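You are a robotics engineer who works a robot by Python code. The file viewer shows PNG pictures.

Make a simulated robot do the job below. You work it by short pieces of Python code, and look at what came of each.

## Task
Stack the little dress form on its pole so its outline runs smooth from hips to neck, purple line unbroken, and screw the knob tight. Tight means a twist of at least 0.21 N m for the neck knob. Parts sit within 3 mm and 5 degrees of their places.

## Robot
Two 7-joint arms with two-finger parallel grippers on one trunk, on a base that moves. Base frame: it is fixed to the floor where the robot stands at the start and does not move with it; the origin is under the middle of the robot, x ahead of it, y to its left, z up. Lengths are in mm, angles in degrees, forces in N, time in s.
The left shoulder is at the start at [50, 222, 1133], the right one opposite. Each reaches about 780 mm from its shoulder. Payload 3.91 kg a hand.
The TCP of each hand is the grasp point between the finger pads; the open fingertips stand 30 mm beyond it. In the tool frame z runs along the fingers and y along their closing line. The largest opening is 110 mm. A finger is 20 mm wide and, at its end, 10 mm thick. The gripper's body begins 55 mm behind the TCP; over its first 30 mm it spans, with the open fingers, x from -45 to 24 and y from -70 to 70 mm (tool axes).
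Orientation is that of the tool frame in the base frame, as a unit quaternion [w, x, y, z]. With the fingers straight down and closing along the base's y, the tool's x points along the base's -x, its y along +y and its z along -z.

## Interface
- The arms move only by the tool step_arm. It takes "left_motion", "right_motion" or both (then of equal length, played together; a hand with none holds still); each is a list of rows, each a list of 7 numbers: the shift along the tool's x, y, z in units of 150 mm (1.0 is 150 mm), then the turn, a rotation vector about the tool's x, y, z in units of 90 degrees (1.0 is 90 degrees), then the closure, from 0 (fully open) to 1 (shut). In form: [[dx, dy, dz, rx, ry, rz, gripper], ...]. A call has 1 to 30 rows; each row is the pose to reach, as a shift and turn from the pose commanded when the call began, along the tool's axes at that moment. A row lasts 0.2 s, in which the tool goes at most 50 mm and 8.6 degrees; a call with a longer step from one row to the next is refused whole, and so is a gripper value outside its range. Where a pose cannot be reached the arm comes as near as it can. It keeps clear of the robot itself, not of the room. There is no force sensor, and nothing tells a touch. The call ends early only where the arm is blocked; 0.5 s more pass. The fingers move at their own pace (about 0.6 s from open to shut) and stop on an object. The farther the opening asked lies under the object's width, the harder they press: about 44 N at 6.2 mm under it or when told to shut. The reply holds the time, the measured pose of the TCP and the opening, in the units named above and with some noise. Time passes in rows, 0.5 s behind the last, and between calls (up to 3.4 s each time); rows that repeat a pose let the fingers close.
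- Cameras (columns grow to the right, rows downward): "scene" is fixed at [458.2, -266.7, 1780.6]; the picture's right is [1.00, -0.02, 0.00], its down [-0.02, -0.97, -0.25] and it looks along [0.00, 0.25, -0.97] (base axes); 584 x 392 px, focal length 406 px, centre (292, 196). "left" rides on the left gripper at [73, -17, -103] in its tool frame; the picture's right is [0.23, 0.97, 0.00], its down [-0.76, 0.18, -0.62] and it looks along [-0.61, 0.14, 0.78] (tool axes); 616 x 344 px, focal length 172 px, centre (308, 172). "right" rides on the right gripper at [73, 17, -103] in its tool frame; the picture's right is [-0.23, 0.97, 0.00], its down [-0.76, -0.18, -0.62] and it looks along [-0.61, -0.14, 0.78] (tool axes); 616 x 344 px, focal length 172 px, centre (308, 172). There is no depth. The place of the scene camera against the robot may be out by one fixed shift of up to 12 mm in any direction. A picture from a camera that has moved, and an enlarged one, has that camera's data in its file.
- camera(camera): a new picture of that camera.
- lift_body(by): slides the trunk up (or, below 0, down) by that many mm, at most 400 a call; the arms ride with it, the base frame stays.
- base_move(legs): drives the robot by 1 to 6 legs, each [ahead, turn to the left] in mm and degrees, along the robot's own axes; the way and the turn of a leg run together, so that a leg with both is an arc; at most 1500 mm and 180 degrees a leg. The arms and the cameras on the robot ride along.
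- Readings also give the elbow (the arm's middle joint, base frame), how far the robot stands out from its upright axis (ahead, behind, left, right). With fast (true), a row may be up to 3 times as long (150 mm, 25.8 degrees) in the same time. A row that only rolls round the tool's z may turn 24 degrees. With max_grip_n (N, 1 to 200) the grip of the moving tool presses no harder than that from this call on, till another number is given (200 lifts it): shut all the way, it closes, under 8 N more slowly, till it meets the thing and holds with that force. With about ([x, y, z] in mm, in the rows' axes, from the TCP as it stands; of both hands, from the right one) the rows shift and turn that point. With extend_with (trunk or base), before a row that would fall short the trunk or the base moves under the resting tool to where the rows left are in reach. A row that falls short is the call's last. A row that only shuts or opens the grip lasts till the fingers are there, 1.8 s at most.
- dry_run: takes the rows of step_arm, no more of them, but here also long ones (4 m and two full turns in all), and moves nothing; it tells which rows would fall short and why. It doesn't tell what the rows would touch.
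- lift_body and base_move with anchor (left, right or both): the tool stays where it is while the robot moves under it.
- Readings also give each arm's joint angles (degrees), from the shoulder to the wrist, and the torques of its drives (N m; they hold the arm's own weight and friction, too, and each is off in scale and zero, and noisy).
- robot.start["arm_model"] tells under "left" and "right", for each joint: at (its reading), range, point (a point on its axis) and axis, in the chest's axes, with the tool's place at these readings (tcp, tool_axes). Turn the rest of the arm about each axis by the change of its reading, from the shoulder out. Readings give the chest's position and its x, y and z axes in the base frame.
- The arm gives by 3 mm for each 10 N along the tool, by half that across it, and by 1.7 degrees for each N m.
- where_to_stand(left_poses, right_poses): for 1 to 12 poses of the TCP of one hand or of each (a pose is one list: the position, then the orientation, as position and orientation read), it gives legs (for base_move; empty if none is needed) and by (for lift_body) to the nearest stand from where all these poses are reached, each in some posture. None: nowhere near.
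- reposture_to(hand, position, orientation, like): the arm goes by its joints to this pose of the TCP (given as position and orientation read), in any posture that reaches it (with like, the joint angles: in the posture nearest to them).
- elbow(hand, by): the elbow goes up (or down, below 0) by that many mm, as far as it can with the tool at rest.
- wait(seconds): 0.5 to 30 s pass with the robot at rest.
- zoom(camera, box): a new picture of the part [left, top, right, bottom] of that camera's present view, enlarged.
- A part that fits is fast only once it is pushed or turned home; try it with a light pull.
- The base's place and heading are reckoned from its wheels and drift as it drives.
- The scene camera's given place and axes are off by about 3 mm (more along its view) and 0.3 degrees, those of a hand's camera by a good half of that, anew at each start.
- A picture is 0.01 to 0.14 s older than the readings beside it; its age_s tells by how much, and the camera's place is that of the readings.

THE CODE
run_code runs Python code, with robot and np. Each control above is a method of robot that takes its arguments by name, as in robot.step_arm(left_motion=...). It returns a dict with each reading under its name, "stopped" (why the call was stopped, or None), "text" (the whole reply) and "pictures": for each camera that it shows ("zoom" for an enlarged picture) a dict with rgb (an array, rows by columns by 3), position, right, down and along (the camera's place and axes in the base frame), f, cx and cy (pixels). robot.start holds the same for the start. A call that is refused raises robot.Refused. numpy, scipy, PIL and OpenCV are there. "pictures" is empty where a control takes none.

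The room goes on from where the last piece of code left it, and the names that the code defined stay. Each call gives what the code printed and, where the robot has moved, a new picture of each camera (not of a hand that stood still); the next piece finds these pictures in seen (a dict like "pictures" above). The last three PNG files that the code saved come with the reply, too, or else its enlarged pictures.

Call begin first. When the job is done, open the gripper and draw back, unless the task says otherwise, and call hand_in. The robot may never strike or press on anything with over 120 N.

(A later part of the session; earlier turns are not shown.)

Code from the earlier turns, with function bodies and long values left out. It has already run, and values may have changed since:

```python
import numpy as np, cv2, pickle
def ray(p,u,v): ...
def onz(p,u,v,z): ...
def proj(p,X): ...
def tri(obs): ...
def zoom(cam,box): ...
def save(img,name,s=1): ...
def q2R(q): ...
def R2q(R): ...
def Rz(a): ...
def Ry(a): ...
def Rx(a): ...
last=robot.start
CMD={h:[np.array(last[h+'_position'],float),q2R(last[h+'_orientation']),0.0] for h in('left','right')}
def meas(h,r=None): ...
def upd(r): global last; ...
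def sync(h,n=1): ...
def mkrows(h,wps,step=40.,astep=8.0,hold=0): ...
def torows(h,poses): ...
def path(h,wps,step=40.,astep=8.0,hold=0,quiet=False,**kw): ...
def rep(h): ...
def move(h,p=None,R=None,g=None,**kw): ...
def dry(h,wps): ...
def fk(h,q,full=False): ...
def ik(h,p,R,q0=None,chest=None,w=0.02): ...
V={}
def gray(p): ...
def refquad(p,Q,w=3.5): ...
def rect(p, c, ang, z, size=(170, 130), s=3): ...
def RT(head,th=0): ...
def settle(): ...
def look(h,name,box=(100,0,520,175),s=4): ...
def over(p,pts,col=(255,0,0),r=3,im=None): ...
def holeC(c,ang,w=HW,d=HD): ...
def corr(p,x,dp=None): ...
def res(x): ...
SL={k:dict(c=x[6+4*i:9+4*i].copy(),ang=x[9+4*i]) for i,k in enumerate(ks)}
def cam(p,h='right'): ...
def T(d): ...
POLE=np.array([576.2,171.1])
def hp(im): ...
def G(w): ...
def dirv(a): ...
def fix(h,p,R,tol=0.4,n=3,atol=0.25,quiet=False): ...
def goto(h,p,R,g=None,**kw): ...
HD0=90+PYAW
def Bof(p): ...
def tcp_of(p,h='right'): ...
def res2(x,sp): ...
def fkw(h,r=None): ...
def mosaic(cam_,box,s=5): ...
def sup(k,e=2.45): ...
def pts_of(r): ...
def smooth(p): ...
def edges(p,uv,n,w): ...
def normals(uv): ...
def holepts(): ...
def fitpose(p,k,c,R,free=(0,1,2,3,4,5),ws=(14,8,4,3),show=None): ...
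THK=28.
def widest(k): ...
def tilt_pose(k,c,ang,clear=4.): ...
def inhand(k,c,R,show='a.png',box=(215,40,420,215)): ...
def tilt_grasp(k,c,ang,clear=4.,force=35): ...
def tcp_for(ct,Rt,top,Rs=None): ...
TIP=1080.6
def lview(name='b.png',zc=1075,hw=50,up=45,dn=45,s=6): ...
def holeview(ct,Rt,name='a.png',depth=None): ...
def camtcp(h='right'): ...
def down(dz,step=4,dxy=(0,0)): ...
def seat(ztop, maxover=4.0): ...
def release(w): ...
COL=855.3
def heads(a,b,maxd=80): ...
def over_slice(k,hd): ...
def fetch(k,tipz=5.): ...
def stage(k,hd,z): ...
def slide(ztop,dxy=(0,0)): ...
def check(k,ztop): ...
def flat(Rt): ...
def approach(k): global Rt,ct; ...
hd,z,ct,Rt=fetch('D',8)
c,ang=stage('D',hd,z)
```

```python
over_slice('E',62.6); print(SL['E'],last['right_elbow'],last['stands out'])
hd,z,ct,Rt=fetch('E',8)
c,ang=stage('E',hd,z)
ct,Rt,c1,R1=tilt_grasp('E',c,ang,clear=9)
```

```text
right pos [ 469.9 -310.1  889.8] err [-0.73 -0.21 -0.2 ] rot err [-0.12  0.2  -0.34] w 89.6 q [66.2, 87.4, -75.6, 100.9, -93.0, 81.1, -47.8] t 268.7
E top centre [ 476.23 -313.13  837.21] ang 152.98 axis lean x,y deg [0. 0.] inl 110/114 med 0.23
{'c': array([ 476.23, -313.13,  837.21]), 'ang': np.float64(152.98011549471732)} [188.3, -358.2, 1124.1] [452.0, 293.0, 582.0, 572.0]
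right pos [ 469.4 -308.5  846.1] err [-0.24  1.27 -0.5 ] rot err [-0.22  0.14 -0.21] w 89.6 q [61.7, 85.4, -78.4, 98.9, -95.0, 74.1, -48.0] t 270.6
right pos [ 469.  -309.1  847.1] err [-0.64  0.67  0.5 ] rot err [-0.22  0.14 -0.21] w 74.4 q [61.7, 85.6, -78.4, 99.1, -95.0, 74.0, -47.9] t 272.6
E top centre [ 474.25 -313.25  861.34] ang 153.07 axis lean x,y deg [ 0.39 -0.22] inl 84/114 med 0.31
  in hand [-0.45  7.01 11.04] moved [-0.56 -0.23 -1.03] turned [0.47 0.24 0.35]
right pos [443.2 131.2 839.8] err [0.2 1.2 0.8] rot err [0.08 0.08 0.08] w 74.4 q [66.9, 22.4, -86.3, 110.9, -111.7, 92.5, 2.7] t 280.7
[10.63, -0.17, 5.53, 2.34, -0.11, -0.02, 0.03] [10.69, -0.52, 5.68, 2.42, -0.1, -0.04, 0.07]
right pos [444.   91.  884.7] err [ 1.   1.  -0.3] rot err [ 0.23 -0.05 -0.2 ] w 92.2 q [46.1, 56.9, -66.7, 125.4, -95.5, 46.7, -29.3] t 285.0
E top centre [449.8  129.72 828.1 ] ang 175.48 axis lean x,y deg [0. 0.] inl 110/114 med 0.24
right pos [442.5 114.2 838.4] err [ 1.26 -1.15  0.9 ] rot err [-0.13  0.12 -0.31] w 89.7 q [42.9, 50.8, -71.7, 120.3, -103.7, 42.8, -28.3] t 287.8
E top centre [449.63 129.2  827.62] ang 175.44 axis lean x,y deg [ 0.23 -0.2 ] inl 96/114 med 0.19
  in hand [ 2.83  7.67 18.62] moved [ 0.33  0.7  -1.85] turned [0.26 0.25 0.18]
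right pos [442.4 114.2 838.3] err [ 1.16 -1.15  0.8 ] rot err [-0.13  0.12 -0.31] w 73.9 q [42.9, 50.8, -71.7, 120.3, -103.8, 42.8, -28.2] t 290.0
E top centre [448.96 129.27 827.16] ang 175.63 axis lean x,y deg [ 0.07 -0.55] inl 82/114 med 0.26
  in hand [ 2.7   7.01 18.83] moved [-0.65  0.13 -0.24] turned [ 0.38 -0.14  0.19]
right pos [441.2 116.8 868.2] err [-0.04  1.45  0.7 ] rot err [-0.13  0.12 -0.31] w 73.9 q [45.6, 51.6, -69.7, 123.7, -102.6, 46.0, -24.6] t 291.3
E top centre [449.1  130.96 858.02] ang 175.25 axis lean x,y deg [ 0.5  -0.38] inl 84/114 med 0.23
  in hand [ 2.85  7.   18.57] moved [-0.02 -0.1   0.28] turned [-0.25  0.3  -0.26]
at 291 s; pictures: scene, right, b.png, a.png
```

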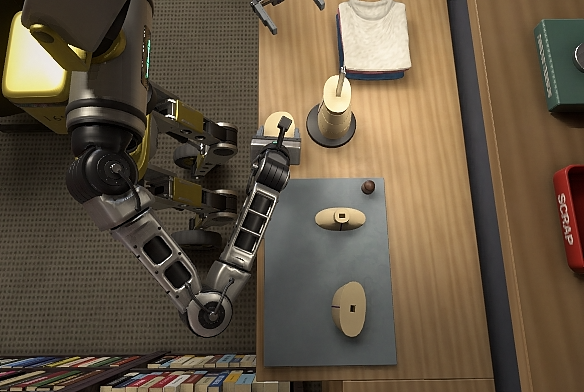

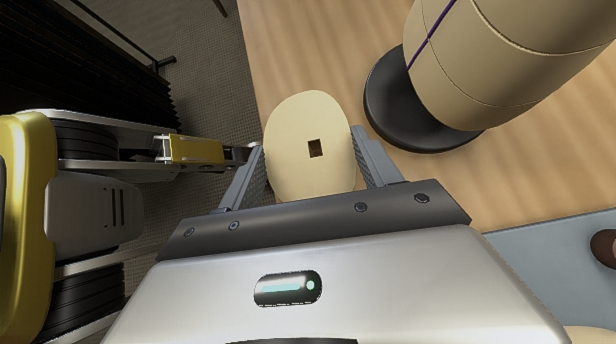

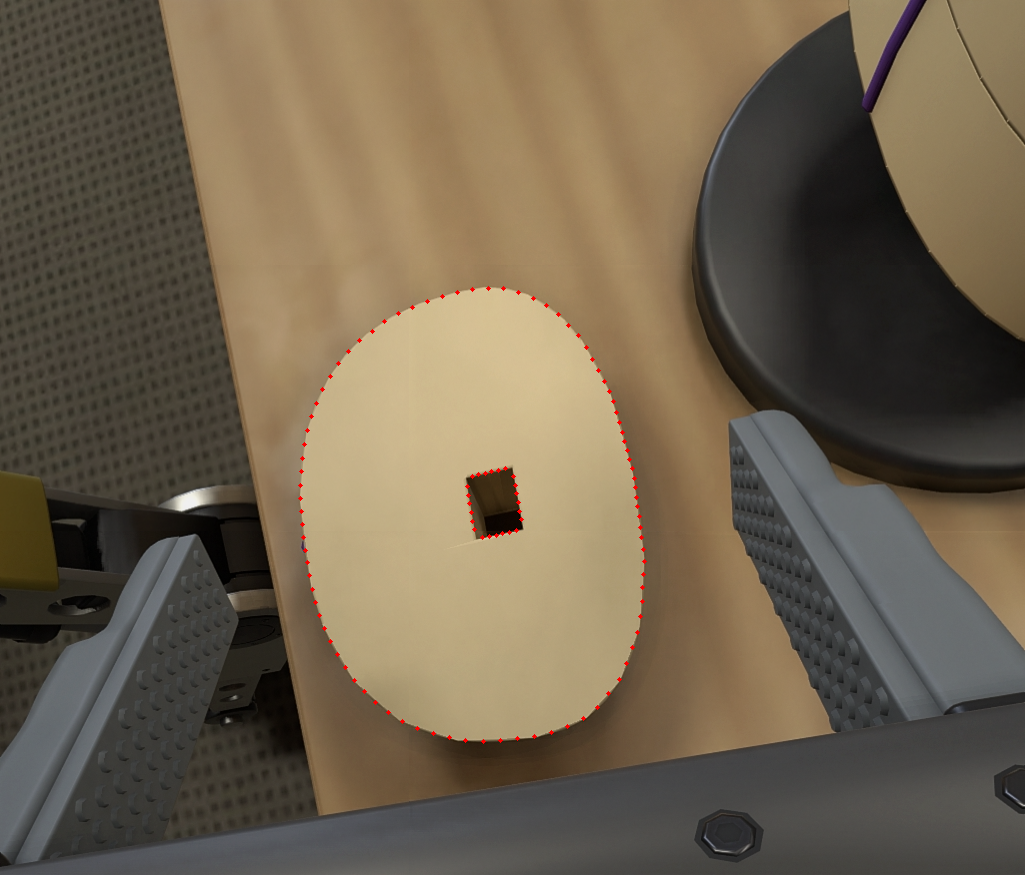

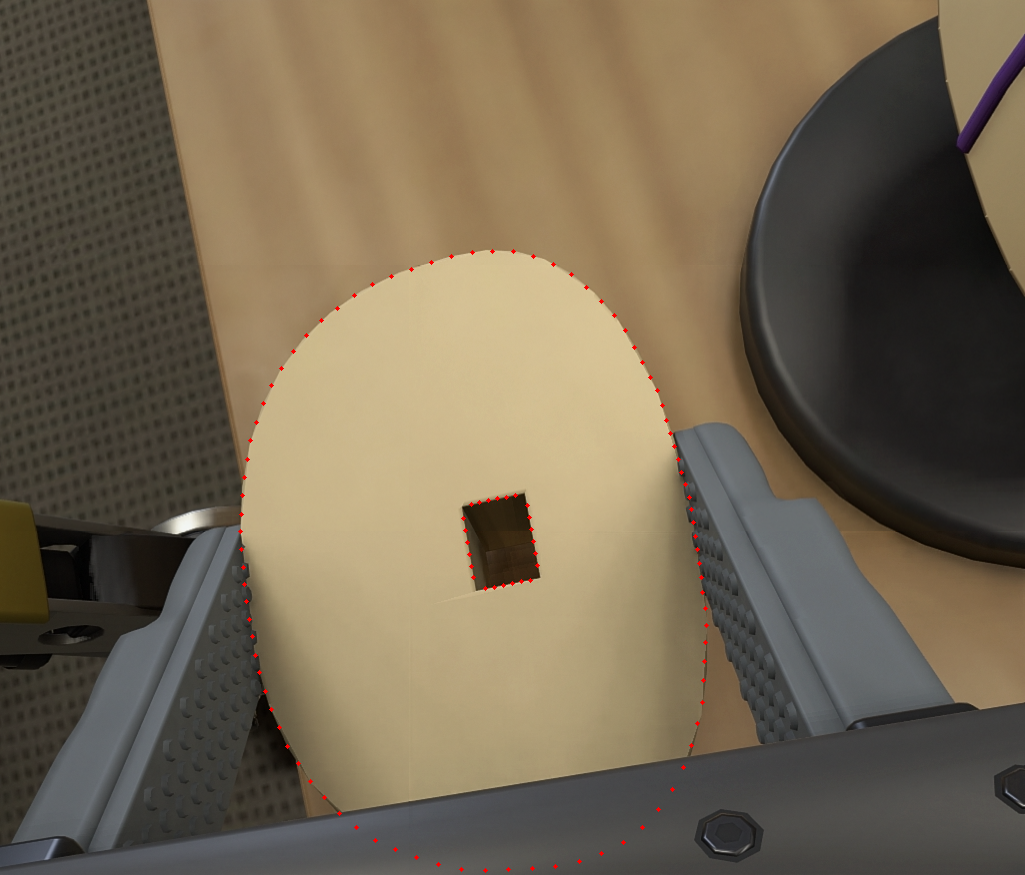

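```python
print(last['right_elbow'])
move('right',CMD['right'][0]+[0,0,60],quiet=True)
r=upd(robot.elbow(hand='right',by=70)); print(r['stopped'],r['right_elbow']); rep('right')
AIM=np.array([576.1,170.8])
approach('E')
```

```text
[304.6, -282.2, 1002.5]
None [341.9, -296.5, 1091.0]
right pos [443.2 117.1 928.7] err [1.96 1.75 1.2 ] rot err [-0.05  0.1  -0.49] w 73.9 q [77.7, 55.0, -93.7, 128.4, -92.0, 36.8, -16.4] t 293.2
  fitted lean in nominal pose [ 0.41 -0.39]
right pos [ 569.   156.9 1128.5] err [ 1.2   1.16 -0.41] rot err [-0.06  0.04 -0.05] w 73.9 q [97.8, 35.0, -77.2, 93.7, -62.5, 62.7, -25.7] t 296.9
E top centre [ 577.44  171.05 1118.69] ang 175.26 axis lean x,y deg [ 0.11 -0.33] inl 79/114 med 0.35
  in hand [ 2.98  7.05 18.33] moved [ 0.04 -0.09  0.26] turned [-0.08 -0.31  0.02]
  fitted lean in nominal pose [ 0.1  -0.31]
top cam [ 577.53  170.66 1097.53] read [ 576.33  171.56 1099.33] cmd [ 576.14  170.71 1099.86] lean [0.04 0.06] tq [12.51, 0.53, 6.61, -0.07, 0.2, -0.7, 0.06]
slice top [ 577.53  170.66 1097.53] stud depth 16.933733734077805
at 298 s; pictures: scene, right, left, a.png, b.png
```

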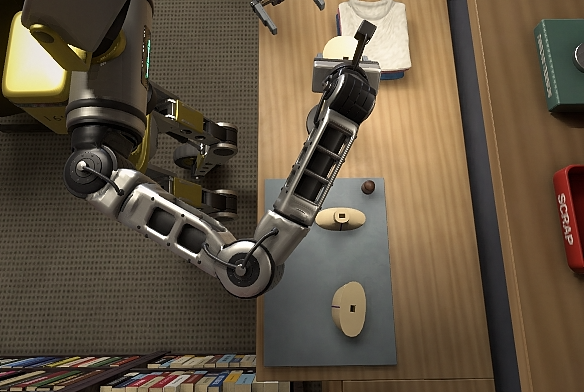

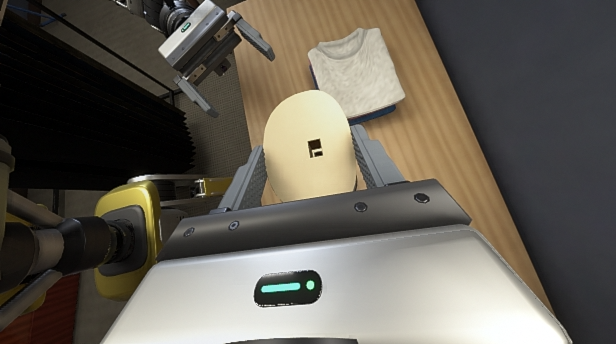

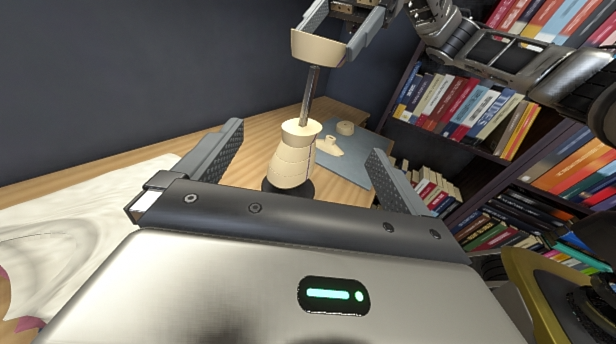

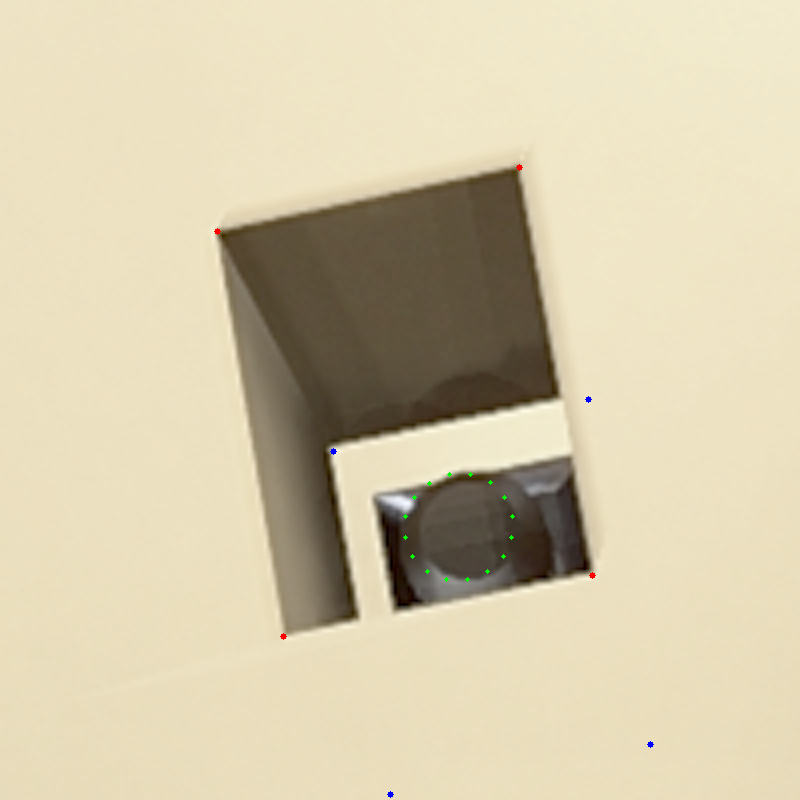

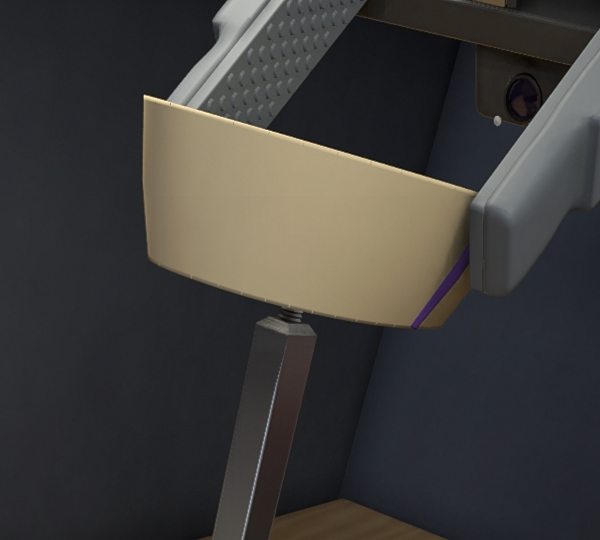

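```python
slide(COL+5*THK,(0.1,0.2))
release(96); check('E',COL+5*THK)
```

```text
top cam [ 577.16  171.27 1098.01] read [ 576.52  172.55 1097.31] cmd [ 576.24  170.91 1097.86] lean [0.12 0.1 ] tq [12.39, 0.58, 6.64, -0.03, 0.2, -0.72, 0.07]
top cam [ 576.42  170.47 1091.68] read [ 576.1   171.38 1091.13] cmd [ 576.24  170.91 1090.86] lean [0.11 0.01] tq [12.72, 0.49, 6.8, 0.29, 0.25, -0.68, 0.02]
top cam [ 576.34  171.67 1081.91] read [ 575.72  172.35 1083.  ] cmd [ 576.24  170.91 1082.86] lean [0.12 0.1 ] tq [12.94, 0.6, 6.65, -0.07, 0.28, -0.7, 0.03]
top cam [ 575.1   171.07 1069.44] read [ 576.82  172.46 1067.32] cmd [ 576.24  170.91 1067.86] lean [0.1  0.06] tq [12.72, 0.81, 6.67, 0.27, 0.25, -0.65, 0.04]
top cam [ 576.85  170.7  1037.09] read [ 577.32  172.25 1036.7 ] cmd [ 576.24  170.91 1037.86] lean [0.12 0.13] tq [13.1, 0.23, 6.53, 0.03, 0.19, -0.56, 0.04]
top cam [ 576.76  170.71 1007.43] read [ 577.32  171.55 1005.61] cmd [ 576.24  170.91 1007.86] lean [0.12 0.08] tq [12.94, 1.02, 7.03, 0.63, 0.22, -0.75, -0.02]
top cam [ 577.19  171.1  1003.24] read [ 577.38  172.07 1002.5 ] cmd [ 576.24  170.91 1003.3 ] lean [0.2  0.08] tq [12.96, 0.8, 7.0, 1.09, 0.25, -0.72, 0.04]
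top cam [576.88 170.52 999.69] read [577.22 171.68 997.74] cmd [576.24 170.91 999.3 ] lean [ 0.05 -0.01] tq [12.37, 0.12, 6.76, 0.69, 0.21, -0.6, 0.05]
top cam [577.88 170.54 998.26] read [576.73 170.26 996.93] cmd [576.24 170.91 997.8 ] lean [0.07 0.03] tq [12.48, 0.16, 6.71, 0.6, 0.22, -0.63, 0.0]
top cam [577.86 171.4  996.05] read [577.43 171.74 995.09] cmd [576.24 170.91 996.3 ] lean [0.08 0.17] tq [12.9, 0.52, 6.79, 0.71, 0.23, -0.61, 0.07]
top cam [576.73 170.05 995.4 ] read [577.33 171.35 994.81] cmd [576.24 170.91 994.8 ] lean [0.04 0.11] tq [12.85, 0.69, 6.48, 1.12, 0.26, -0.46, 0.08]
top cam [576.58 169.99 995.34] read [577.25 171.26 994.74] cmd [576.24 170.91 993.3 ] lean [-0.02  0.05] tq [11.35, 0.95, 5.39, 0.89, 0.06, -0.21, 0.09]
no touch seen
right pos [ 559.4   57.  1051.9] err [-0.31  0.73 -1.45] rot err [-0.06 -0.11 -0.12] w 95.9 q [88.1, 53.2, -78.8, 102.7, -59.8, 60.8, -40.3] t 309.9
E top centre [577.84 171.45 994.86] ang 175.69 axis lean x,y deg [0. 0.] inl 99/114 med 0.24
at 310 s; pictures: scene, right, left, b.png, a.png
```

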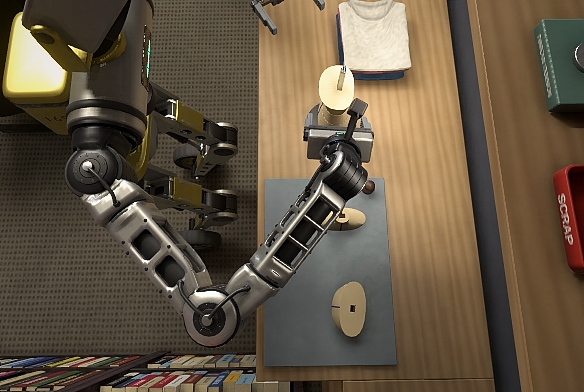

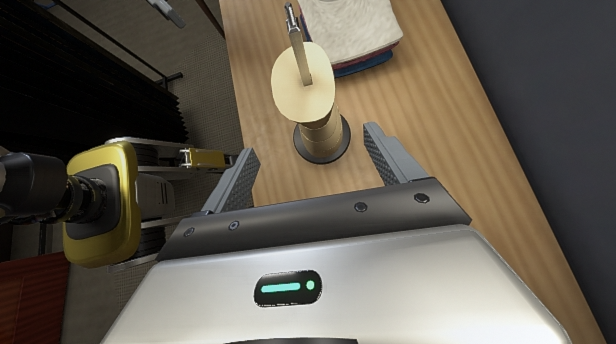

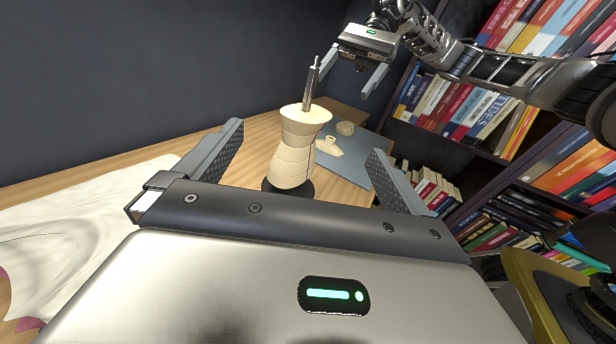

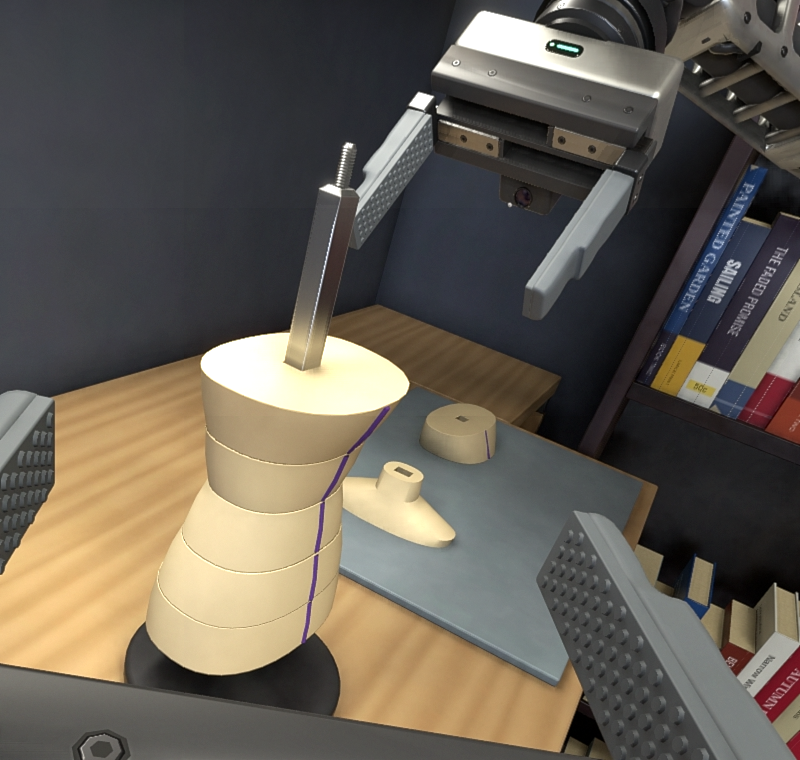

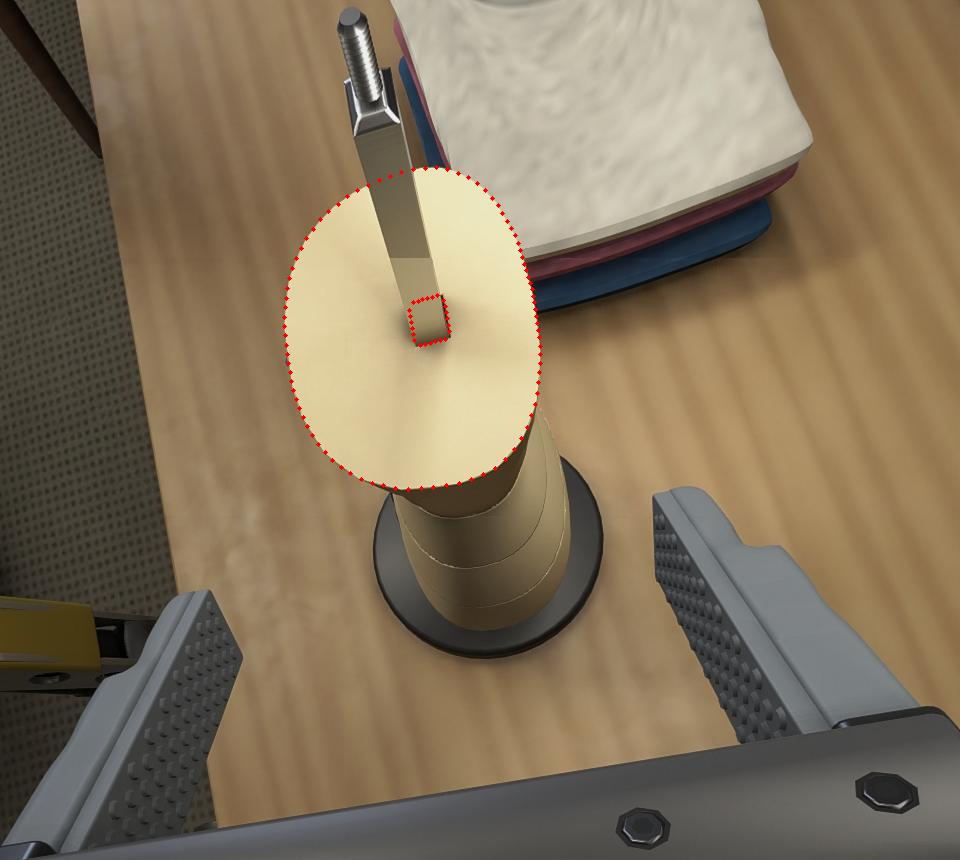

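```python
over_slice('F',82.8); print(SL['F'],last['right_elbow'],last['stands out'])
hd,z,ct,Rt=fetch('F',2.5)
settle(); ct,Rt,c1,R1=inhand('F',ct,Rt)
```

```text
right pos [ 594.6 -289.9  888.4] err [-0.63  0.85 -1.6 ] rot err [-0.16  0.01  0.07] w 89.7 q [84.4, 62.7, -92.9, 71.5, -90.1, 81.8, -73.2] t 313.6
F top centre [ 602.13 -289.95  836.12] ang 172.85 axis lean x,y deg [0. 0.] inl 97/114 med 0.32
{'c': array([ 602.13, -289.95,  836.12]), 'ang': np.float64(172.8475746781943)} [310.8, -316.8, 1122.2] [549.0, 293.0, 582.0, 536.0]
right pos [ 593.2 -288.1  841.3] err [-1.59  0.93  0.2 ] rot err [-0.25 -0.07  0.1 ] w 89.7 q [80.1, 60.9, -96.1, 69.2, -89.5, 74.5, -73.5] t 315.4
right pos [ 593.2 -288.1  841.4] err [-1.59  0.93  0.3 ] rot err [-0.25 -0.07  0.1 ] w 73.1 q [80.1, 60.9, -96.1, 69.2, -89.5, 74.5, -73.5] t 317.6
F top centre [ 600.94 -291.96  862.96] ang 172.93 axis lean x,y deg [0.52 0.43] inl 73/114 med 0.35
  in hand [-1.84  6.58  5.11] moved [-1.05 -1.73 -0.6 ] turned [-0.16  0.47  0.08]
F top centre [ 600.94 -291.85  862.92] ang 172.90 axis lean x,y deg [0.51 0.49] inl 75/114 med 0.34
  in hand [-1.85  6.57  5.14] moved [-0.   -0.01 -0.03] turned [-0.06 -0.01 -0.02]
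at 320 s; pictures: scene, right, a.png
```

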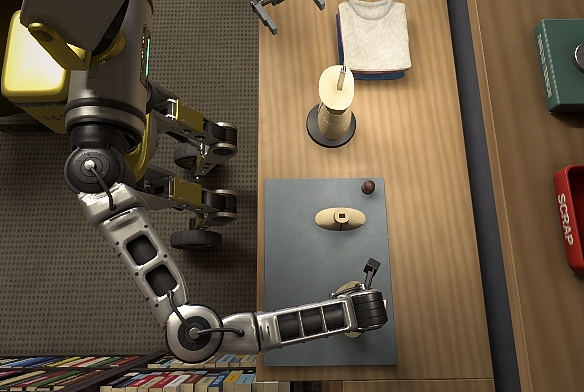

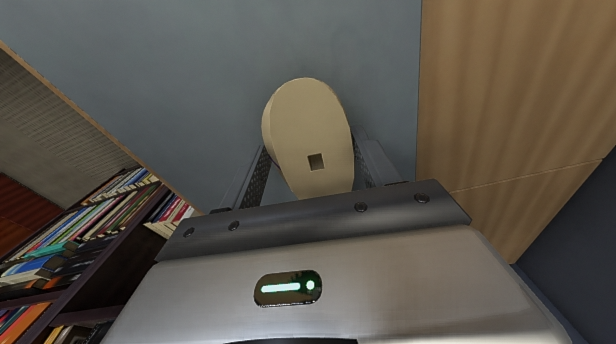

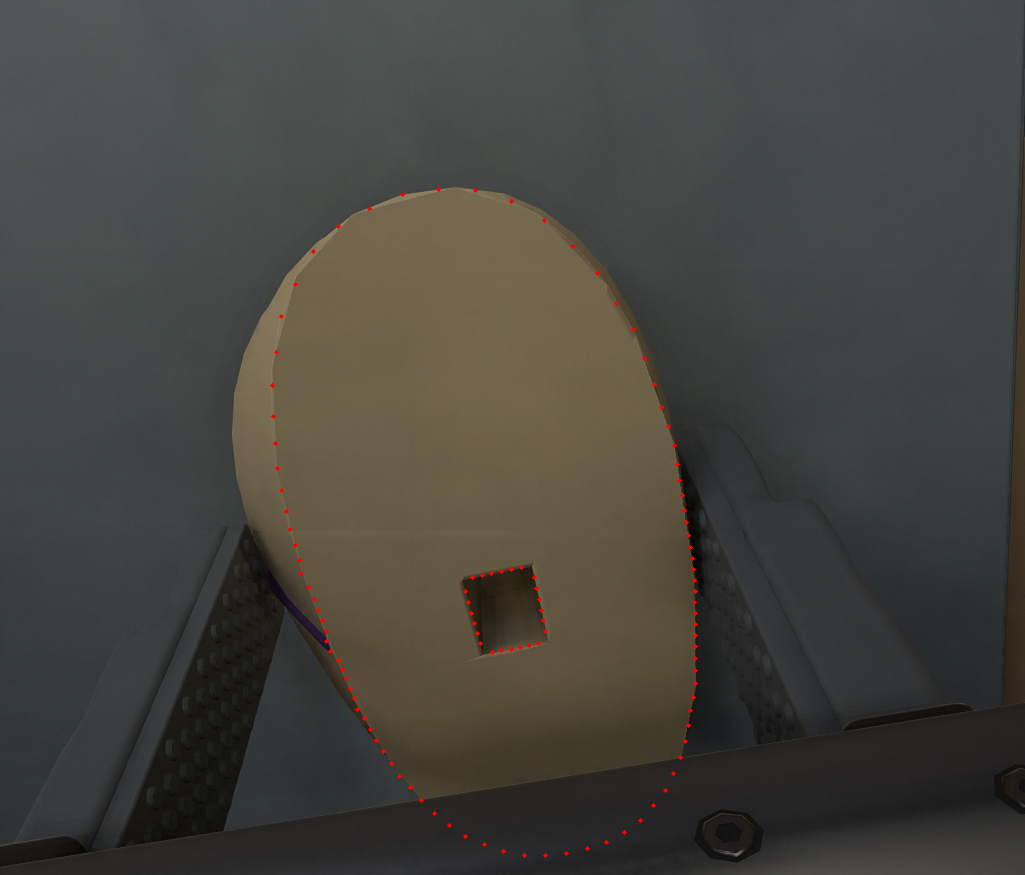

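```python
c,ang=stage('F',hd,z)
ct,Rt,c1,R1=tilt_grasp('F',c,ang,clear=2.5)
settle(); ct,Rt,c1,R1=inhand('F',ct,Rt)
```

```text
right pos [442.9 131.8 832.7] err [-0.1  1.8 -0.8] rot err [ 0.08  0.08 -0.24] w 73.1 q [80.8, 21.2, -102.0, 110.4, -103.5, 78.9, 7.1] t 326.2
[10.96, 0.24, 5.79, 1.69, -0.05, 0.02, 0.04] [11.2, 0.49, 5.76, 1.62, -0.09, -0.03, 0.06]
right pos [443.6  91.  885.5] err [0.6 1.  0.5] rot err [ 0.2   0.05 -0.42] w 92.4 q [65.4, 59.0, -89.2, 125.4, -91.6, 35.7, -27.9] t 330.4
F top centre [449.39 128.99 827.92] ang 175.14 axis lean x,y deg [0. 0.] inl 106/114 med 0.26
right pos [442.2 115.3 830.2] err [ 1.46  0.63 -0.8 ] rot err [ 0.21  0.2  -0.19] w 90.2 q [60.4, 51.9, -93.9, 119.4, -101.3, 29.9, -24.6] t 333.2
F top centre [448.37 129.51 828.27] ang 175.15 axis lean x,y deg [ 0.35 -0.11] inl 83/114 med 0.33
  in hand [ 8.08  7.98 11.85] moved [ 0.51 -0.83  0.07] turned [-0.1   0.24  0.2 ]
right pos [442.7 115.2 830.2] err [ 1.96  0.53 -0.8 ] rot err [ 0.21  0.2  -0.19] w 72.7 q [60.4, 51.9, -93.9, 119.3, -101.2, 29.9, -24.6] t 335.4
F top centre [447.25 129.66 828.08] ang 175.16 axis lean x,y deg [ 0.3  -0.18] inl 83/114 med 0.26
  in hand [ 7.95  6.32 11.99] moved [-1.65  0.17 -0.18] turned [ 0.08 -0.04  0.04]
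right pos [442.2 116.7 860.8] err [ 1.46  2.03 -0.2 ] rot err [ 0.2   0.05 -0.25] w 72.4 q [63.3, 53.3, -91.6, 122.9, -99.8, 33.3, -21.7] t 336.7
F top centre [448.82 128.71 858.63] ang 175.21 axis lean x,y deg [ 0.08 -0.18] inl 84/114 med 0.26
  in hand [ 7.82  6.13 12.17] moved [-0.18  0.06 -0.22] turned [ 0.04 -0.22 -0.03]
F top centre [448.72 128.85 858.3 ] ang 175.23 axis lean x,y deg [ 0.14 -0.2 ] inl 85/114 med 0.25
  in hand [ 7.8   6.13 12.2 ] moved [-0.    0.01 -0.04] turned [ 0.01  0.07 -0.01]
at 337 s; pictures: scene, right, b.png, a.png
```

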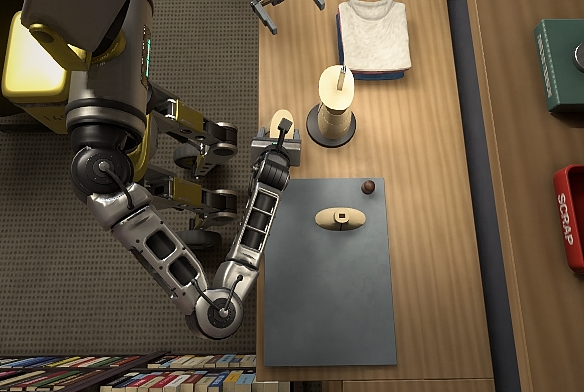

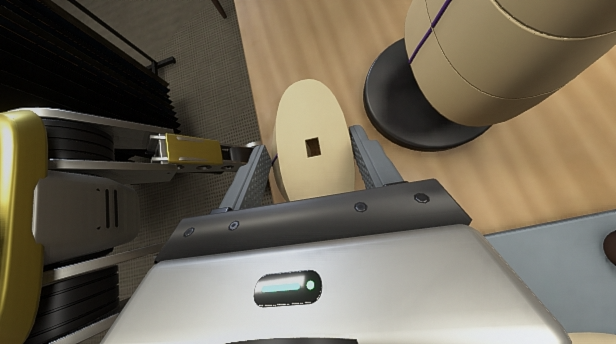

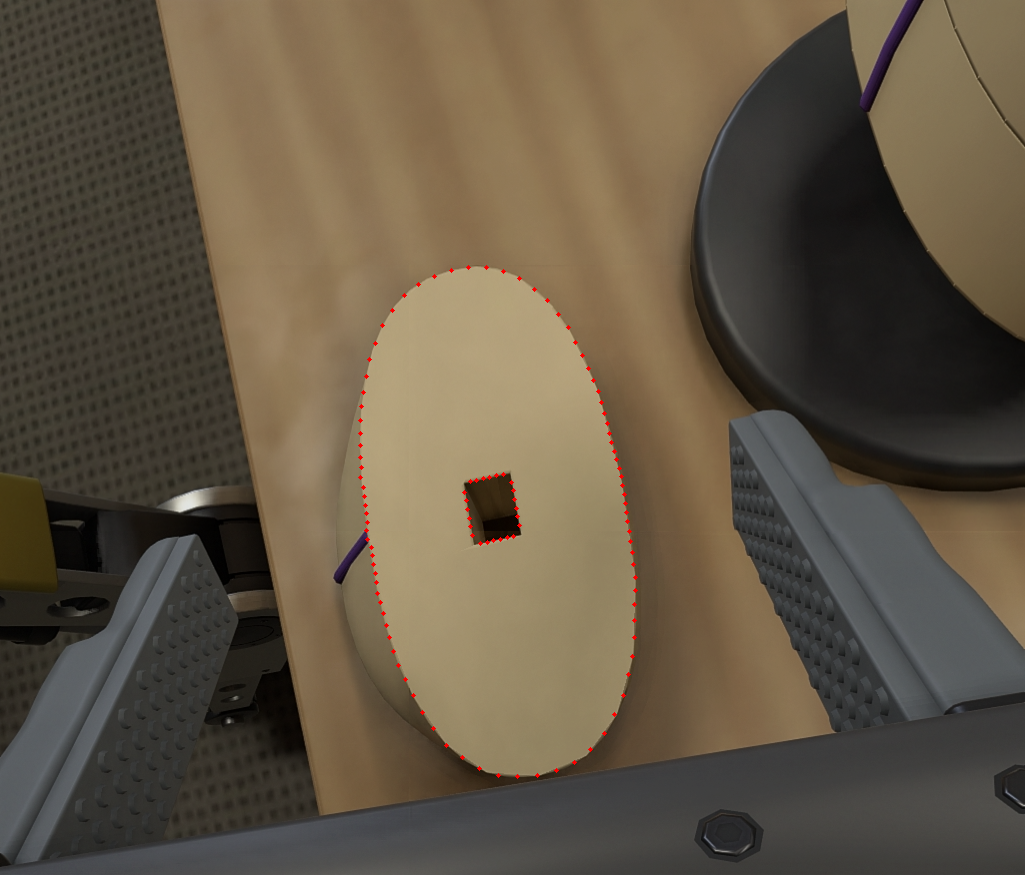

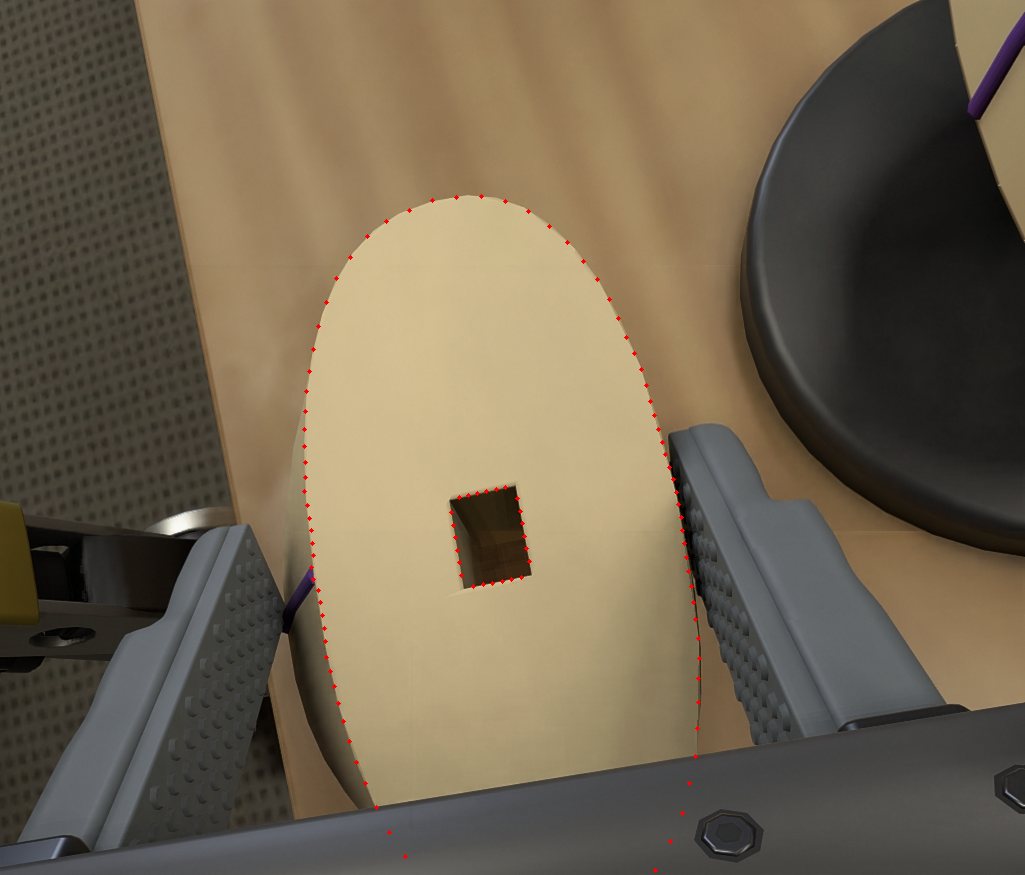

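```python
approach('F')
```

```text
fitted lean in nominal pose [ 0.06 -0.03]
right pos [ 569.7  158.9 1121.2] err [0.92 1.81 0.23] rot err [ 0.12 -0.02 -0.26] w 72.2 q [92.0, 34.3, -71.8, 94.5, -67.8, 64.6, -24.2] t 341.2
F top centre [ 577.44  170.7  1120.61] ang 175.40 axis lean x,y deg [-0.72  0.16] inl 74/114 med 0.42
  in hand [ 8.1   6.15 11.65] moved [ 0.01 -0.21  0.59] turned [-0.38 -0.87  0.23]
  fitted lean in nominal pose [-0.82  0.35]
top cam [ 577.88  170.69 1100.68] read [ 577.53  171.31 1100.75] cmd [ 576.11  170.59 1100.19] lean [ 0.08 -0.15] tq [13.04, 0.57, 6.39, 0.76, 0.22, -0.66, 0.05]
slice top [ 577.88  170.69 1100.68] stud depth 20.076690738706702
at 343 s; pictures: scene, right, a.png, b.png
```

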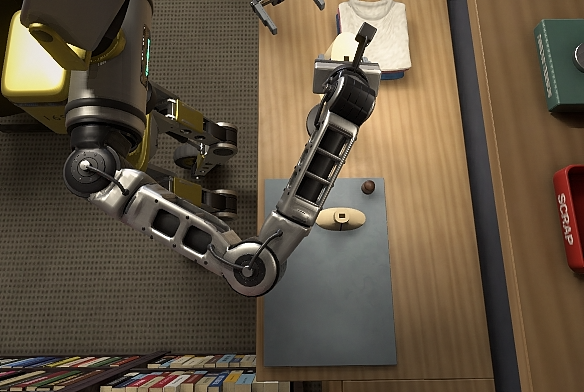

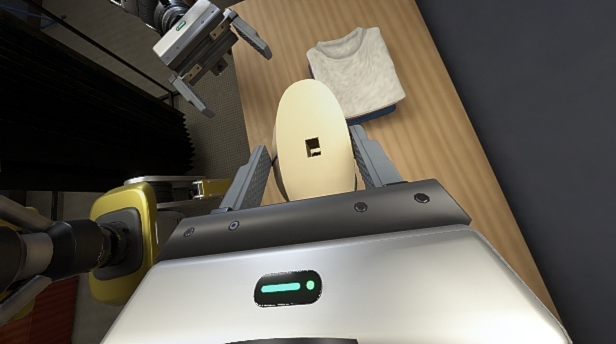

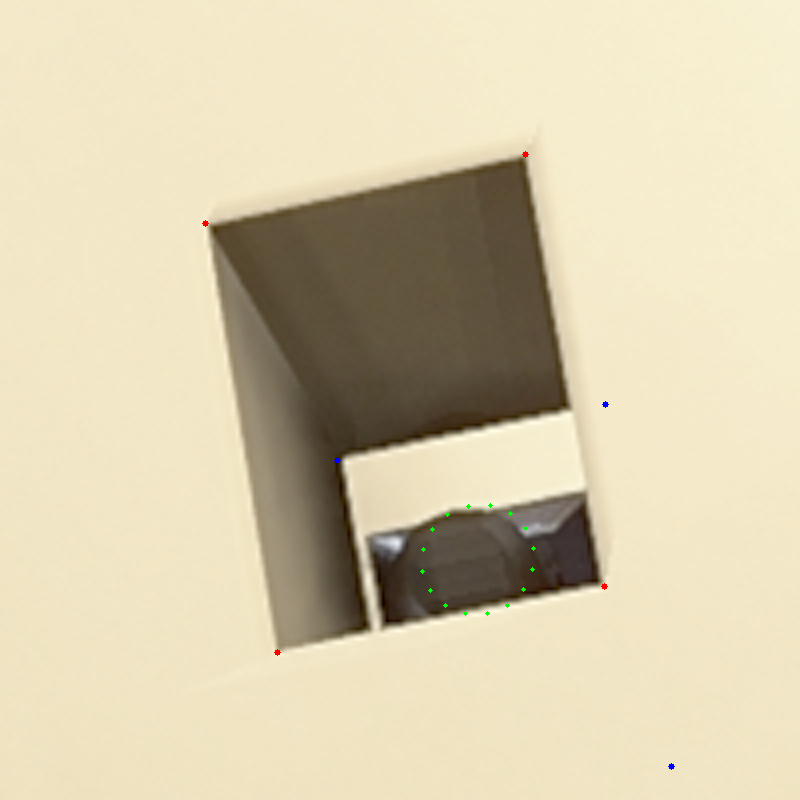

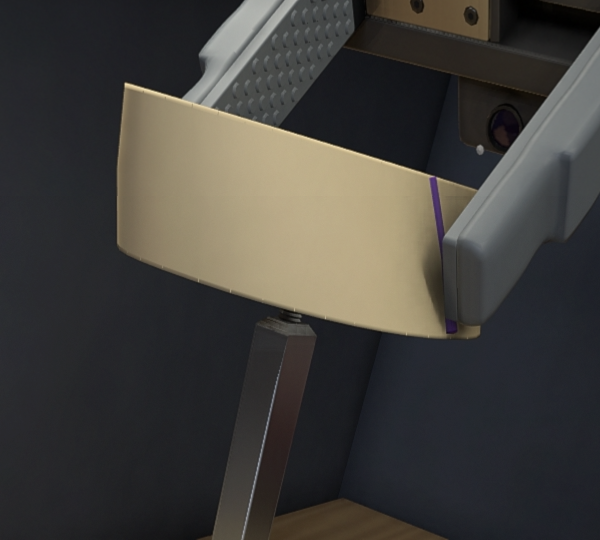

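```python
slide(COL+6*THK,(-0.4,-0.15))
release(96); check('F',COL+6*THK)
```

```text
top cam [ 576.69  171.26 1097.86] read [ 578.45  170.69 1096.71] cmd [ 575.71  170.44 1098.19] lean [0.06 0.  ] tq [12.89, 0.8, 6.81, 0.81, 0.25, -0.72, 0.03]
top cam [ 578.03  170.77 1091.89] read [ 577.25  171.79 1090.37] cmd [ 575.71  170.44 1091.19] lean [ 0.   -0.19] tq [12.64, -0.26, 6.59, 0.44, 0.27, -0.65, 0.02]
top cam [ 576.51  169.78 1083.98] read [ 576.46  170.69 1082.78] cmd [ 575.71  170.44 1083.19] lean [-0.08 -0.19] tq [12.83, 1.47, 6.44, 0.54, 0.11, -0.33, 0.07]
top cam [ 576.48  170.69 1070.24] read [ 577.88  170.17 1067.53] cmd [ 575.71  170.44 1068.19] lean [ 0.11 -0.09] tq [13.19, -0.17, 7.2, 0.4, 0.19, -0.71, 0.05]
top cam [ 575.81  171.28 1038.9 ] read [ 577.85  171.09 1038.72] cmd [ 575.71  170.44 1038.19] lean [ 0.1  -0.05] tq [12.51, 0.58, 6.94, 1.01, 0.17, -0.72, 0.06]
top cam [ 577.11  170.25 1032.15] read [ 577.15  171.9  1030.78] cmd [ 575.71  170.44 1031.3 ] lean [ 0.01 -0.27] tq [12.88, 0.84, 6.8, 1.29, 0.22, -0.72, 0.1]
top cam [ 576.14  172.16 1027.65] read [ 577.67  171.68 1025.45] cmd [ 575.71  170.44 1027.3 ] lean [ 0.02 -0.13] tq [12.63, 0.78, 6.91, 1.32, 0.27, -0.71, 0.08]
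top cam [ 577.    170.34 1025.75] read [ 576.85  172.3  1025.64] cmd [ 575.71  170.44 1025.8 ] lean [ 0.06 -0.13] tq [12.6, 0.19, 6.82, 1.13, 0.22, -0.74, 0.02]
top cam [ 575.93  171.5  1025.03] read [ 576.57  171.58 1024.24] cmd [ 575.71  170.44 1024.3 ] lean [ 0.03 -0.1 ] tq [12.4, 0.57, 6.69, 1.16, 0.23, -0.71, 0.05]
top cam [ 576.51  171.03 1024.67] read [ 576.36  171.19 1023.76] cmd [ 575.71  170.44 1022.8 ] lean [ 0.2  -0.26] tq [11.54, 1.08, 5.93, 1.26, 0.03, -0.27, 0.01]
top cam [ 576.69  171.01 1024.6 ] read [ 576.45  171.2  1023.66] cmd [ 575.71  170.44 1021.3 ] lean [ 0.25 -0.29] tq [10.45, 0.48, 4.64, 0.19, -0.35, 0.03, -0.11]
touch
right pos [ 560.4   58.1 1073.9] err [0.22 0.83 0.82] rot err [-0.12  0.18 -0.09] w 96.3 q [84.6, 51.5, -70.2, 101.7, -62.8, 66.1, -36.6] t 353.6
F top centre [ 575.25  171.11 1023.96] ang 175.29 axis lean x,y deg [0. 0.] inl 99/114 med 0.32
at 354 s; pictures: scene, right, b.png, a.png
```

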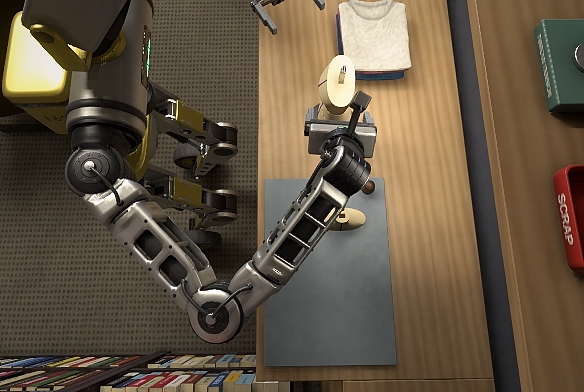

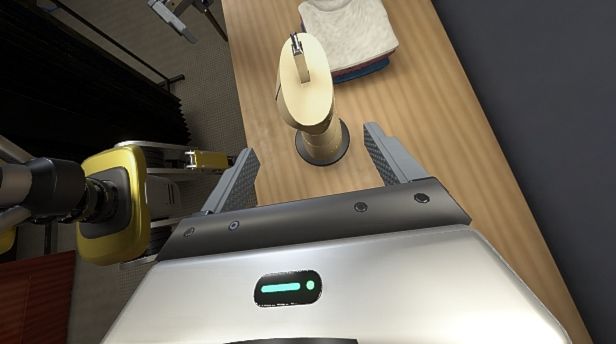

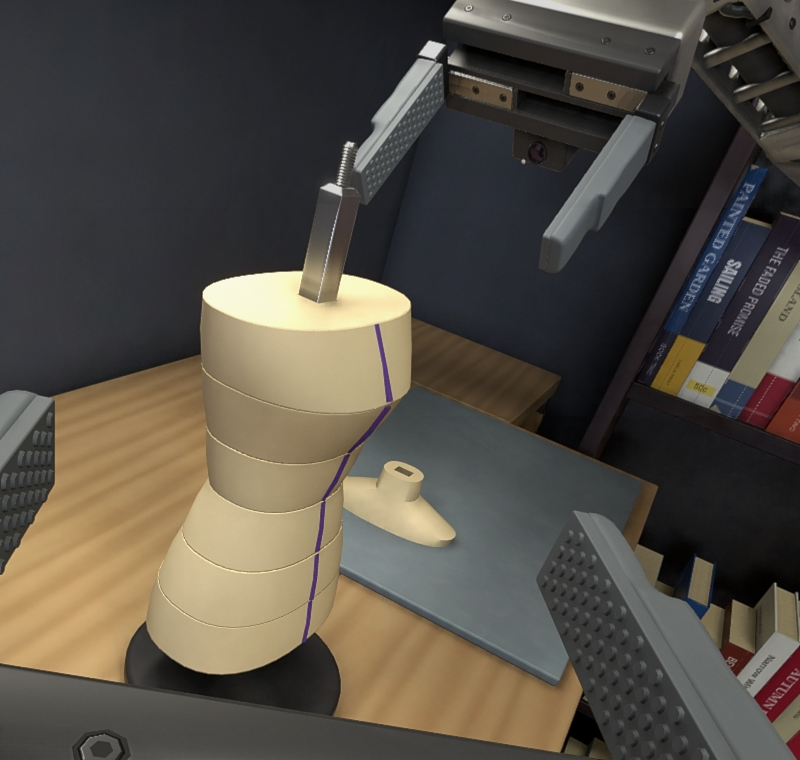

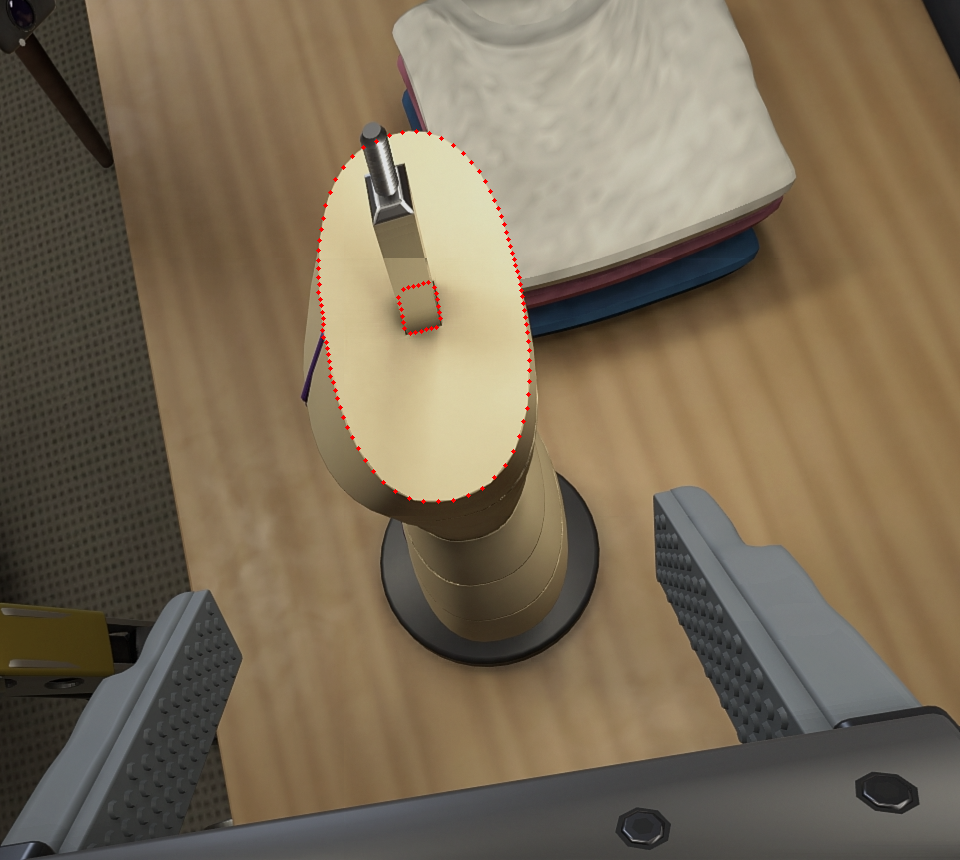

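```python
wp=[([560,40,1150],RT(HD0,30),None),([576.2,171,1150],RT(HD0),None),([576.2,171,1125],RT(HD0),None)]
print(dry('right',wp))
path('right',wp,hold=2); print(last['right_elbow'])
def studview(name,h=None):
    P0=robot.camera(camera='right')['pictures']['right']; u,v=proj(P0,[POLE[0],POLE[1],TIP])
    P=mosaic('right',[u-51,v-28,u+51.6,v+29.3],6); V[name]=P
    return P
def crop(p,X,r=60,K=5):
    u,v=proj(p,X); u0,v0=int(u)-r,int(v)-r
    im=cv2.resize(p['rgb'][v0:v0+2*r,u0:u0+2*r],None,fx=K,fy=K,interpolation=cv2.INTER_CUBIC)
    Q=dict(p);Q['f']=p['f']*K;Q['cx']=(p['cx']-u0)*K;Q['cy']=(p['cy']-v0)*K;Q['rgb']=im; Q.pop('sm',None); return Q
def ring(c,r,n=16): 
    a=np.linspace(0,2*np.pi,n,endpoint=False); return np.array(c)+np.stack([r*np.cos(a),r*np.sin(a),0*a],1)
ims=[]; SV=[]
for hd_ in (HD0,HD0+80,HD0-80):
    move('right',[576.2,171,1125],RT(hd_),hold=2)
    Q=crop(cam(studview('st%d'%hd_)),np.r_[POLE,TIP],50,5); SV.append(Q); ims.append(over(Q,ring(np.r_[POLE,TIP],2.1),(0,255,0),2))
save(np.hstack(ims),'a.png')
```

```text
every row is in reach
right pos [ 579.3  170.7 1123.3] err [ 3.1 -0.3 -1.7] rot err [-0.32  0.18 -0.33] w 96.3 q [110.2, 4.5, -86.0, 63.0, -74.0, 104.1, -23.1] t 355.7
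[437.0, -66.6, 1238.9]
right pos [ 578.9  170.4 1124.8] err [ 2.7 -0.6 -0.2] rot err [-0.23  0.25 -0.24] w 96.3 q [110.2, 4.6, -86.0, 63.1, -74.0, 104.1, -23.1] t 356.4
right pos [ 577.8  172.4 1125.1] err [1.6 1.4 0.1] rot err [-0.1   0.13  0.11] w 96.3 q [109.9, 4.6, -84.7, 63.7, -74.8, 104.8, -102.6] t 358.9
right pos [ 578.3  172.6 1124.8] err [ 2.1  1.6 -0.2] rot err [-0.24  0.22 -0.37] w 96.3 q [117.6, 4.2, -98.2, 63.3, -62.5, 97.5, 54.6] t 363.7
at 364 s; pictures: scene, right, a.png
```

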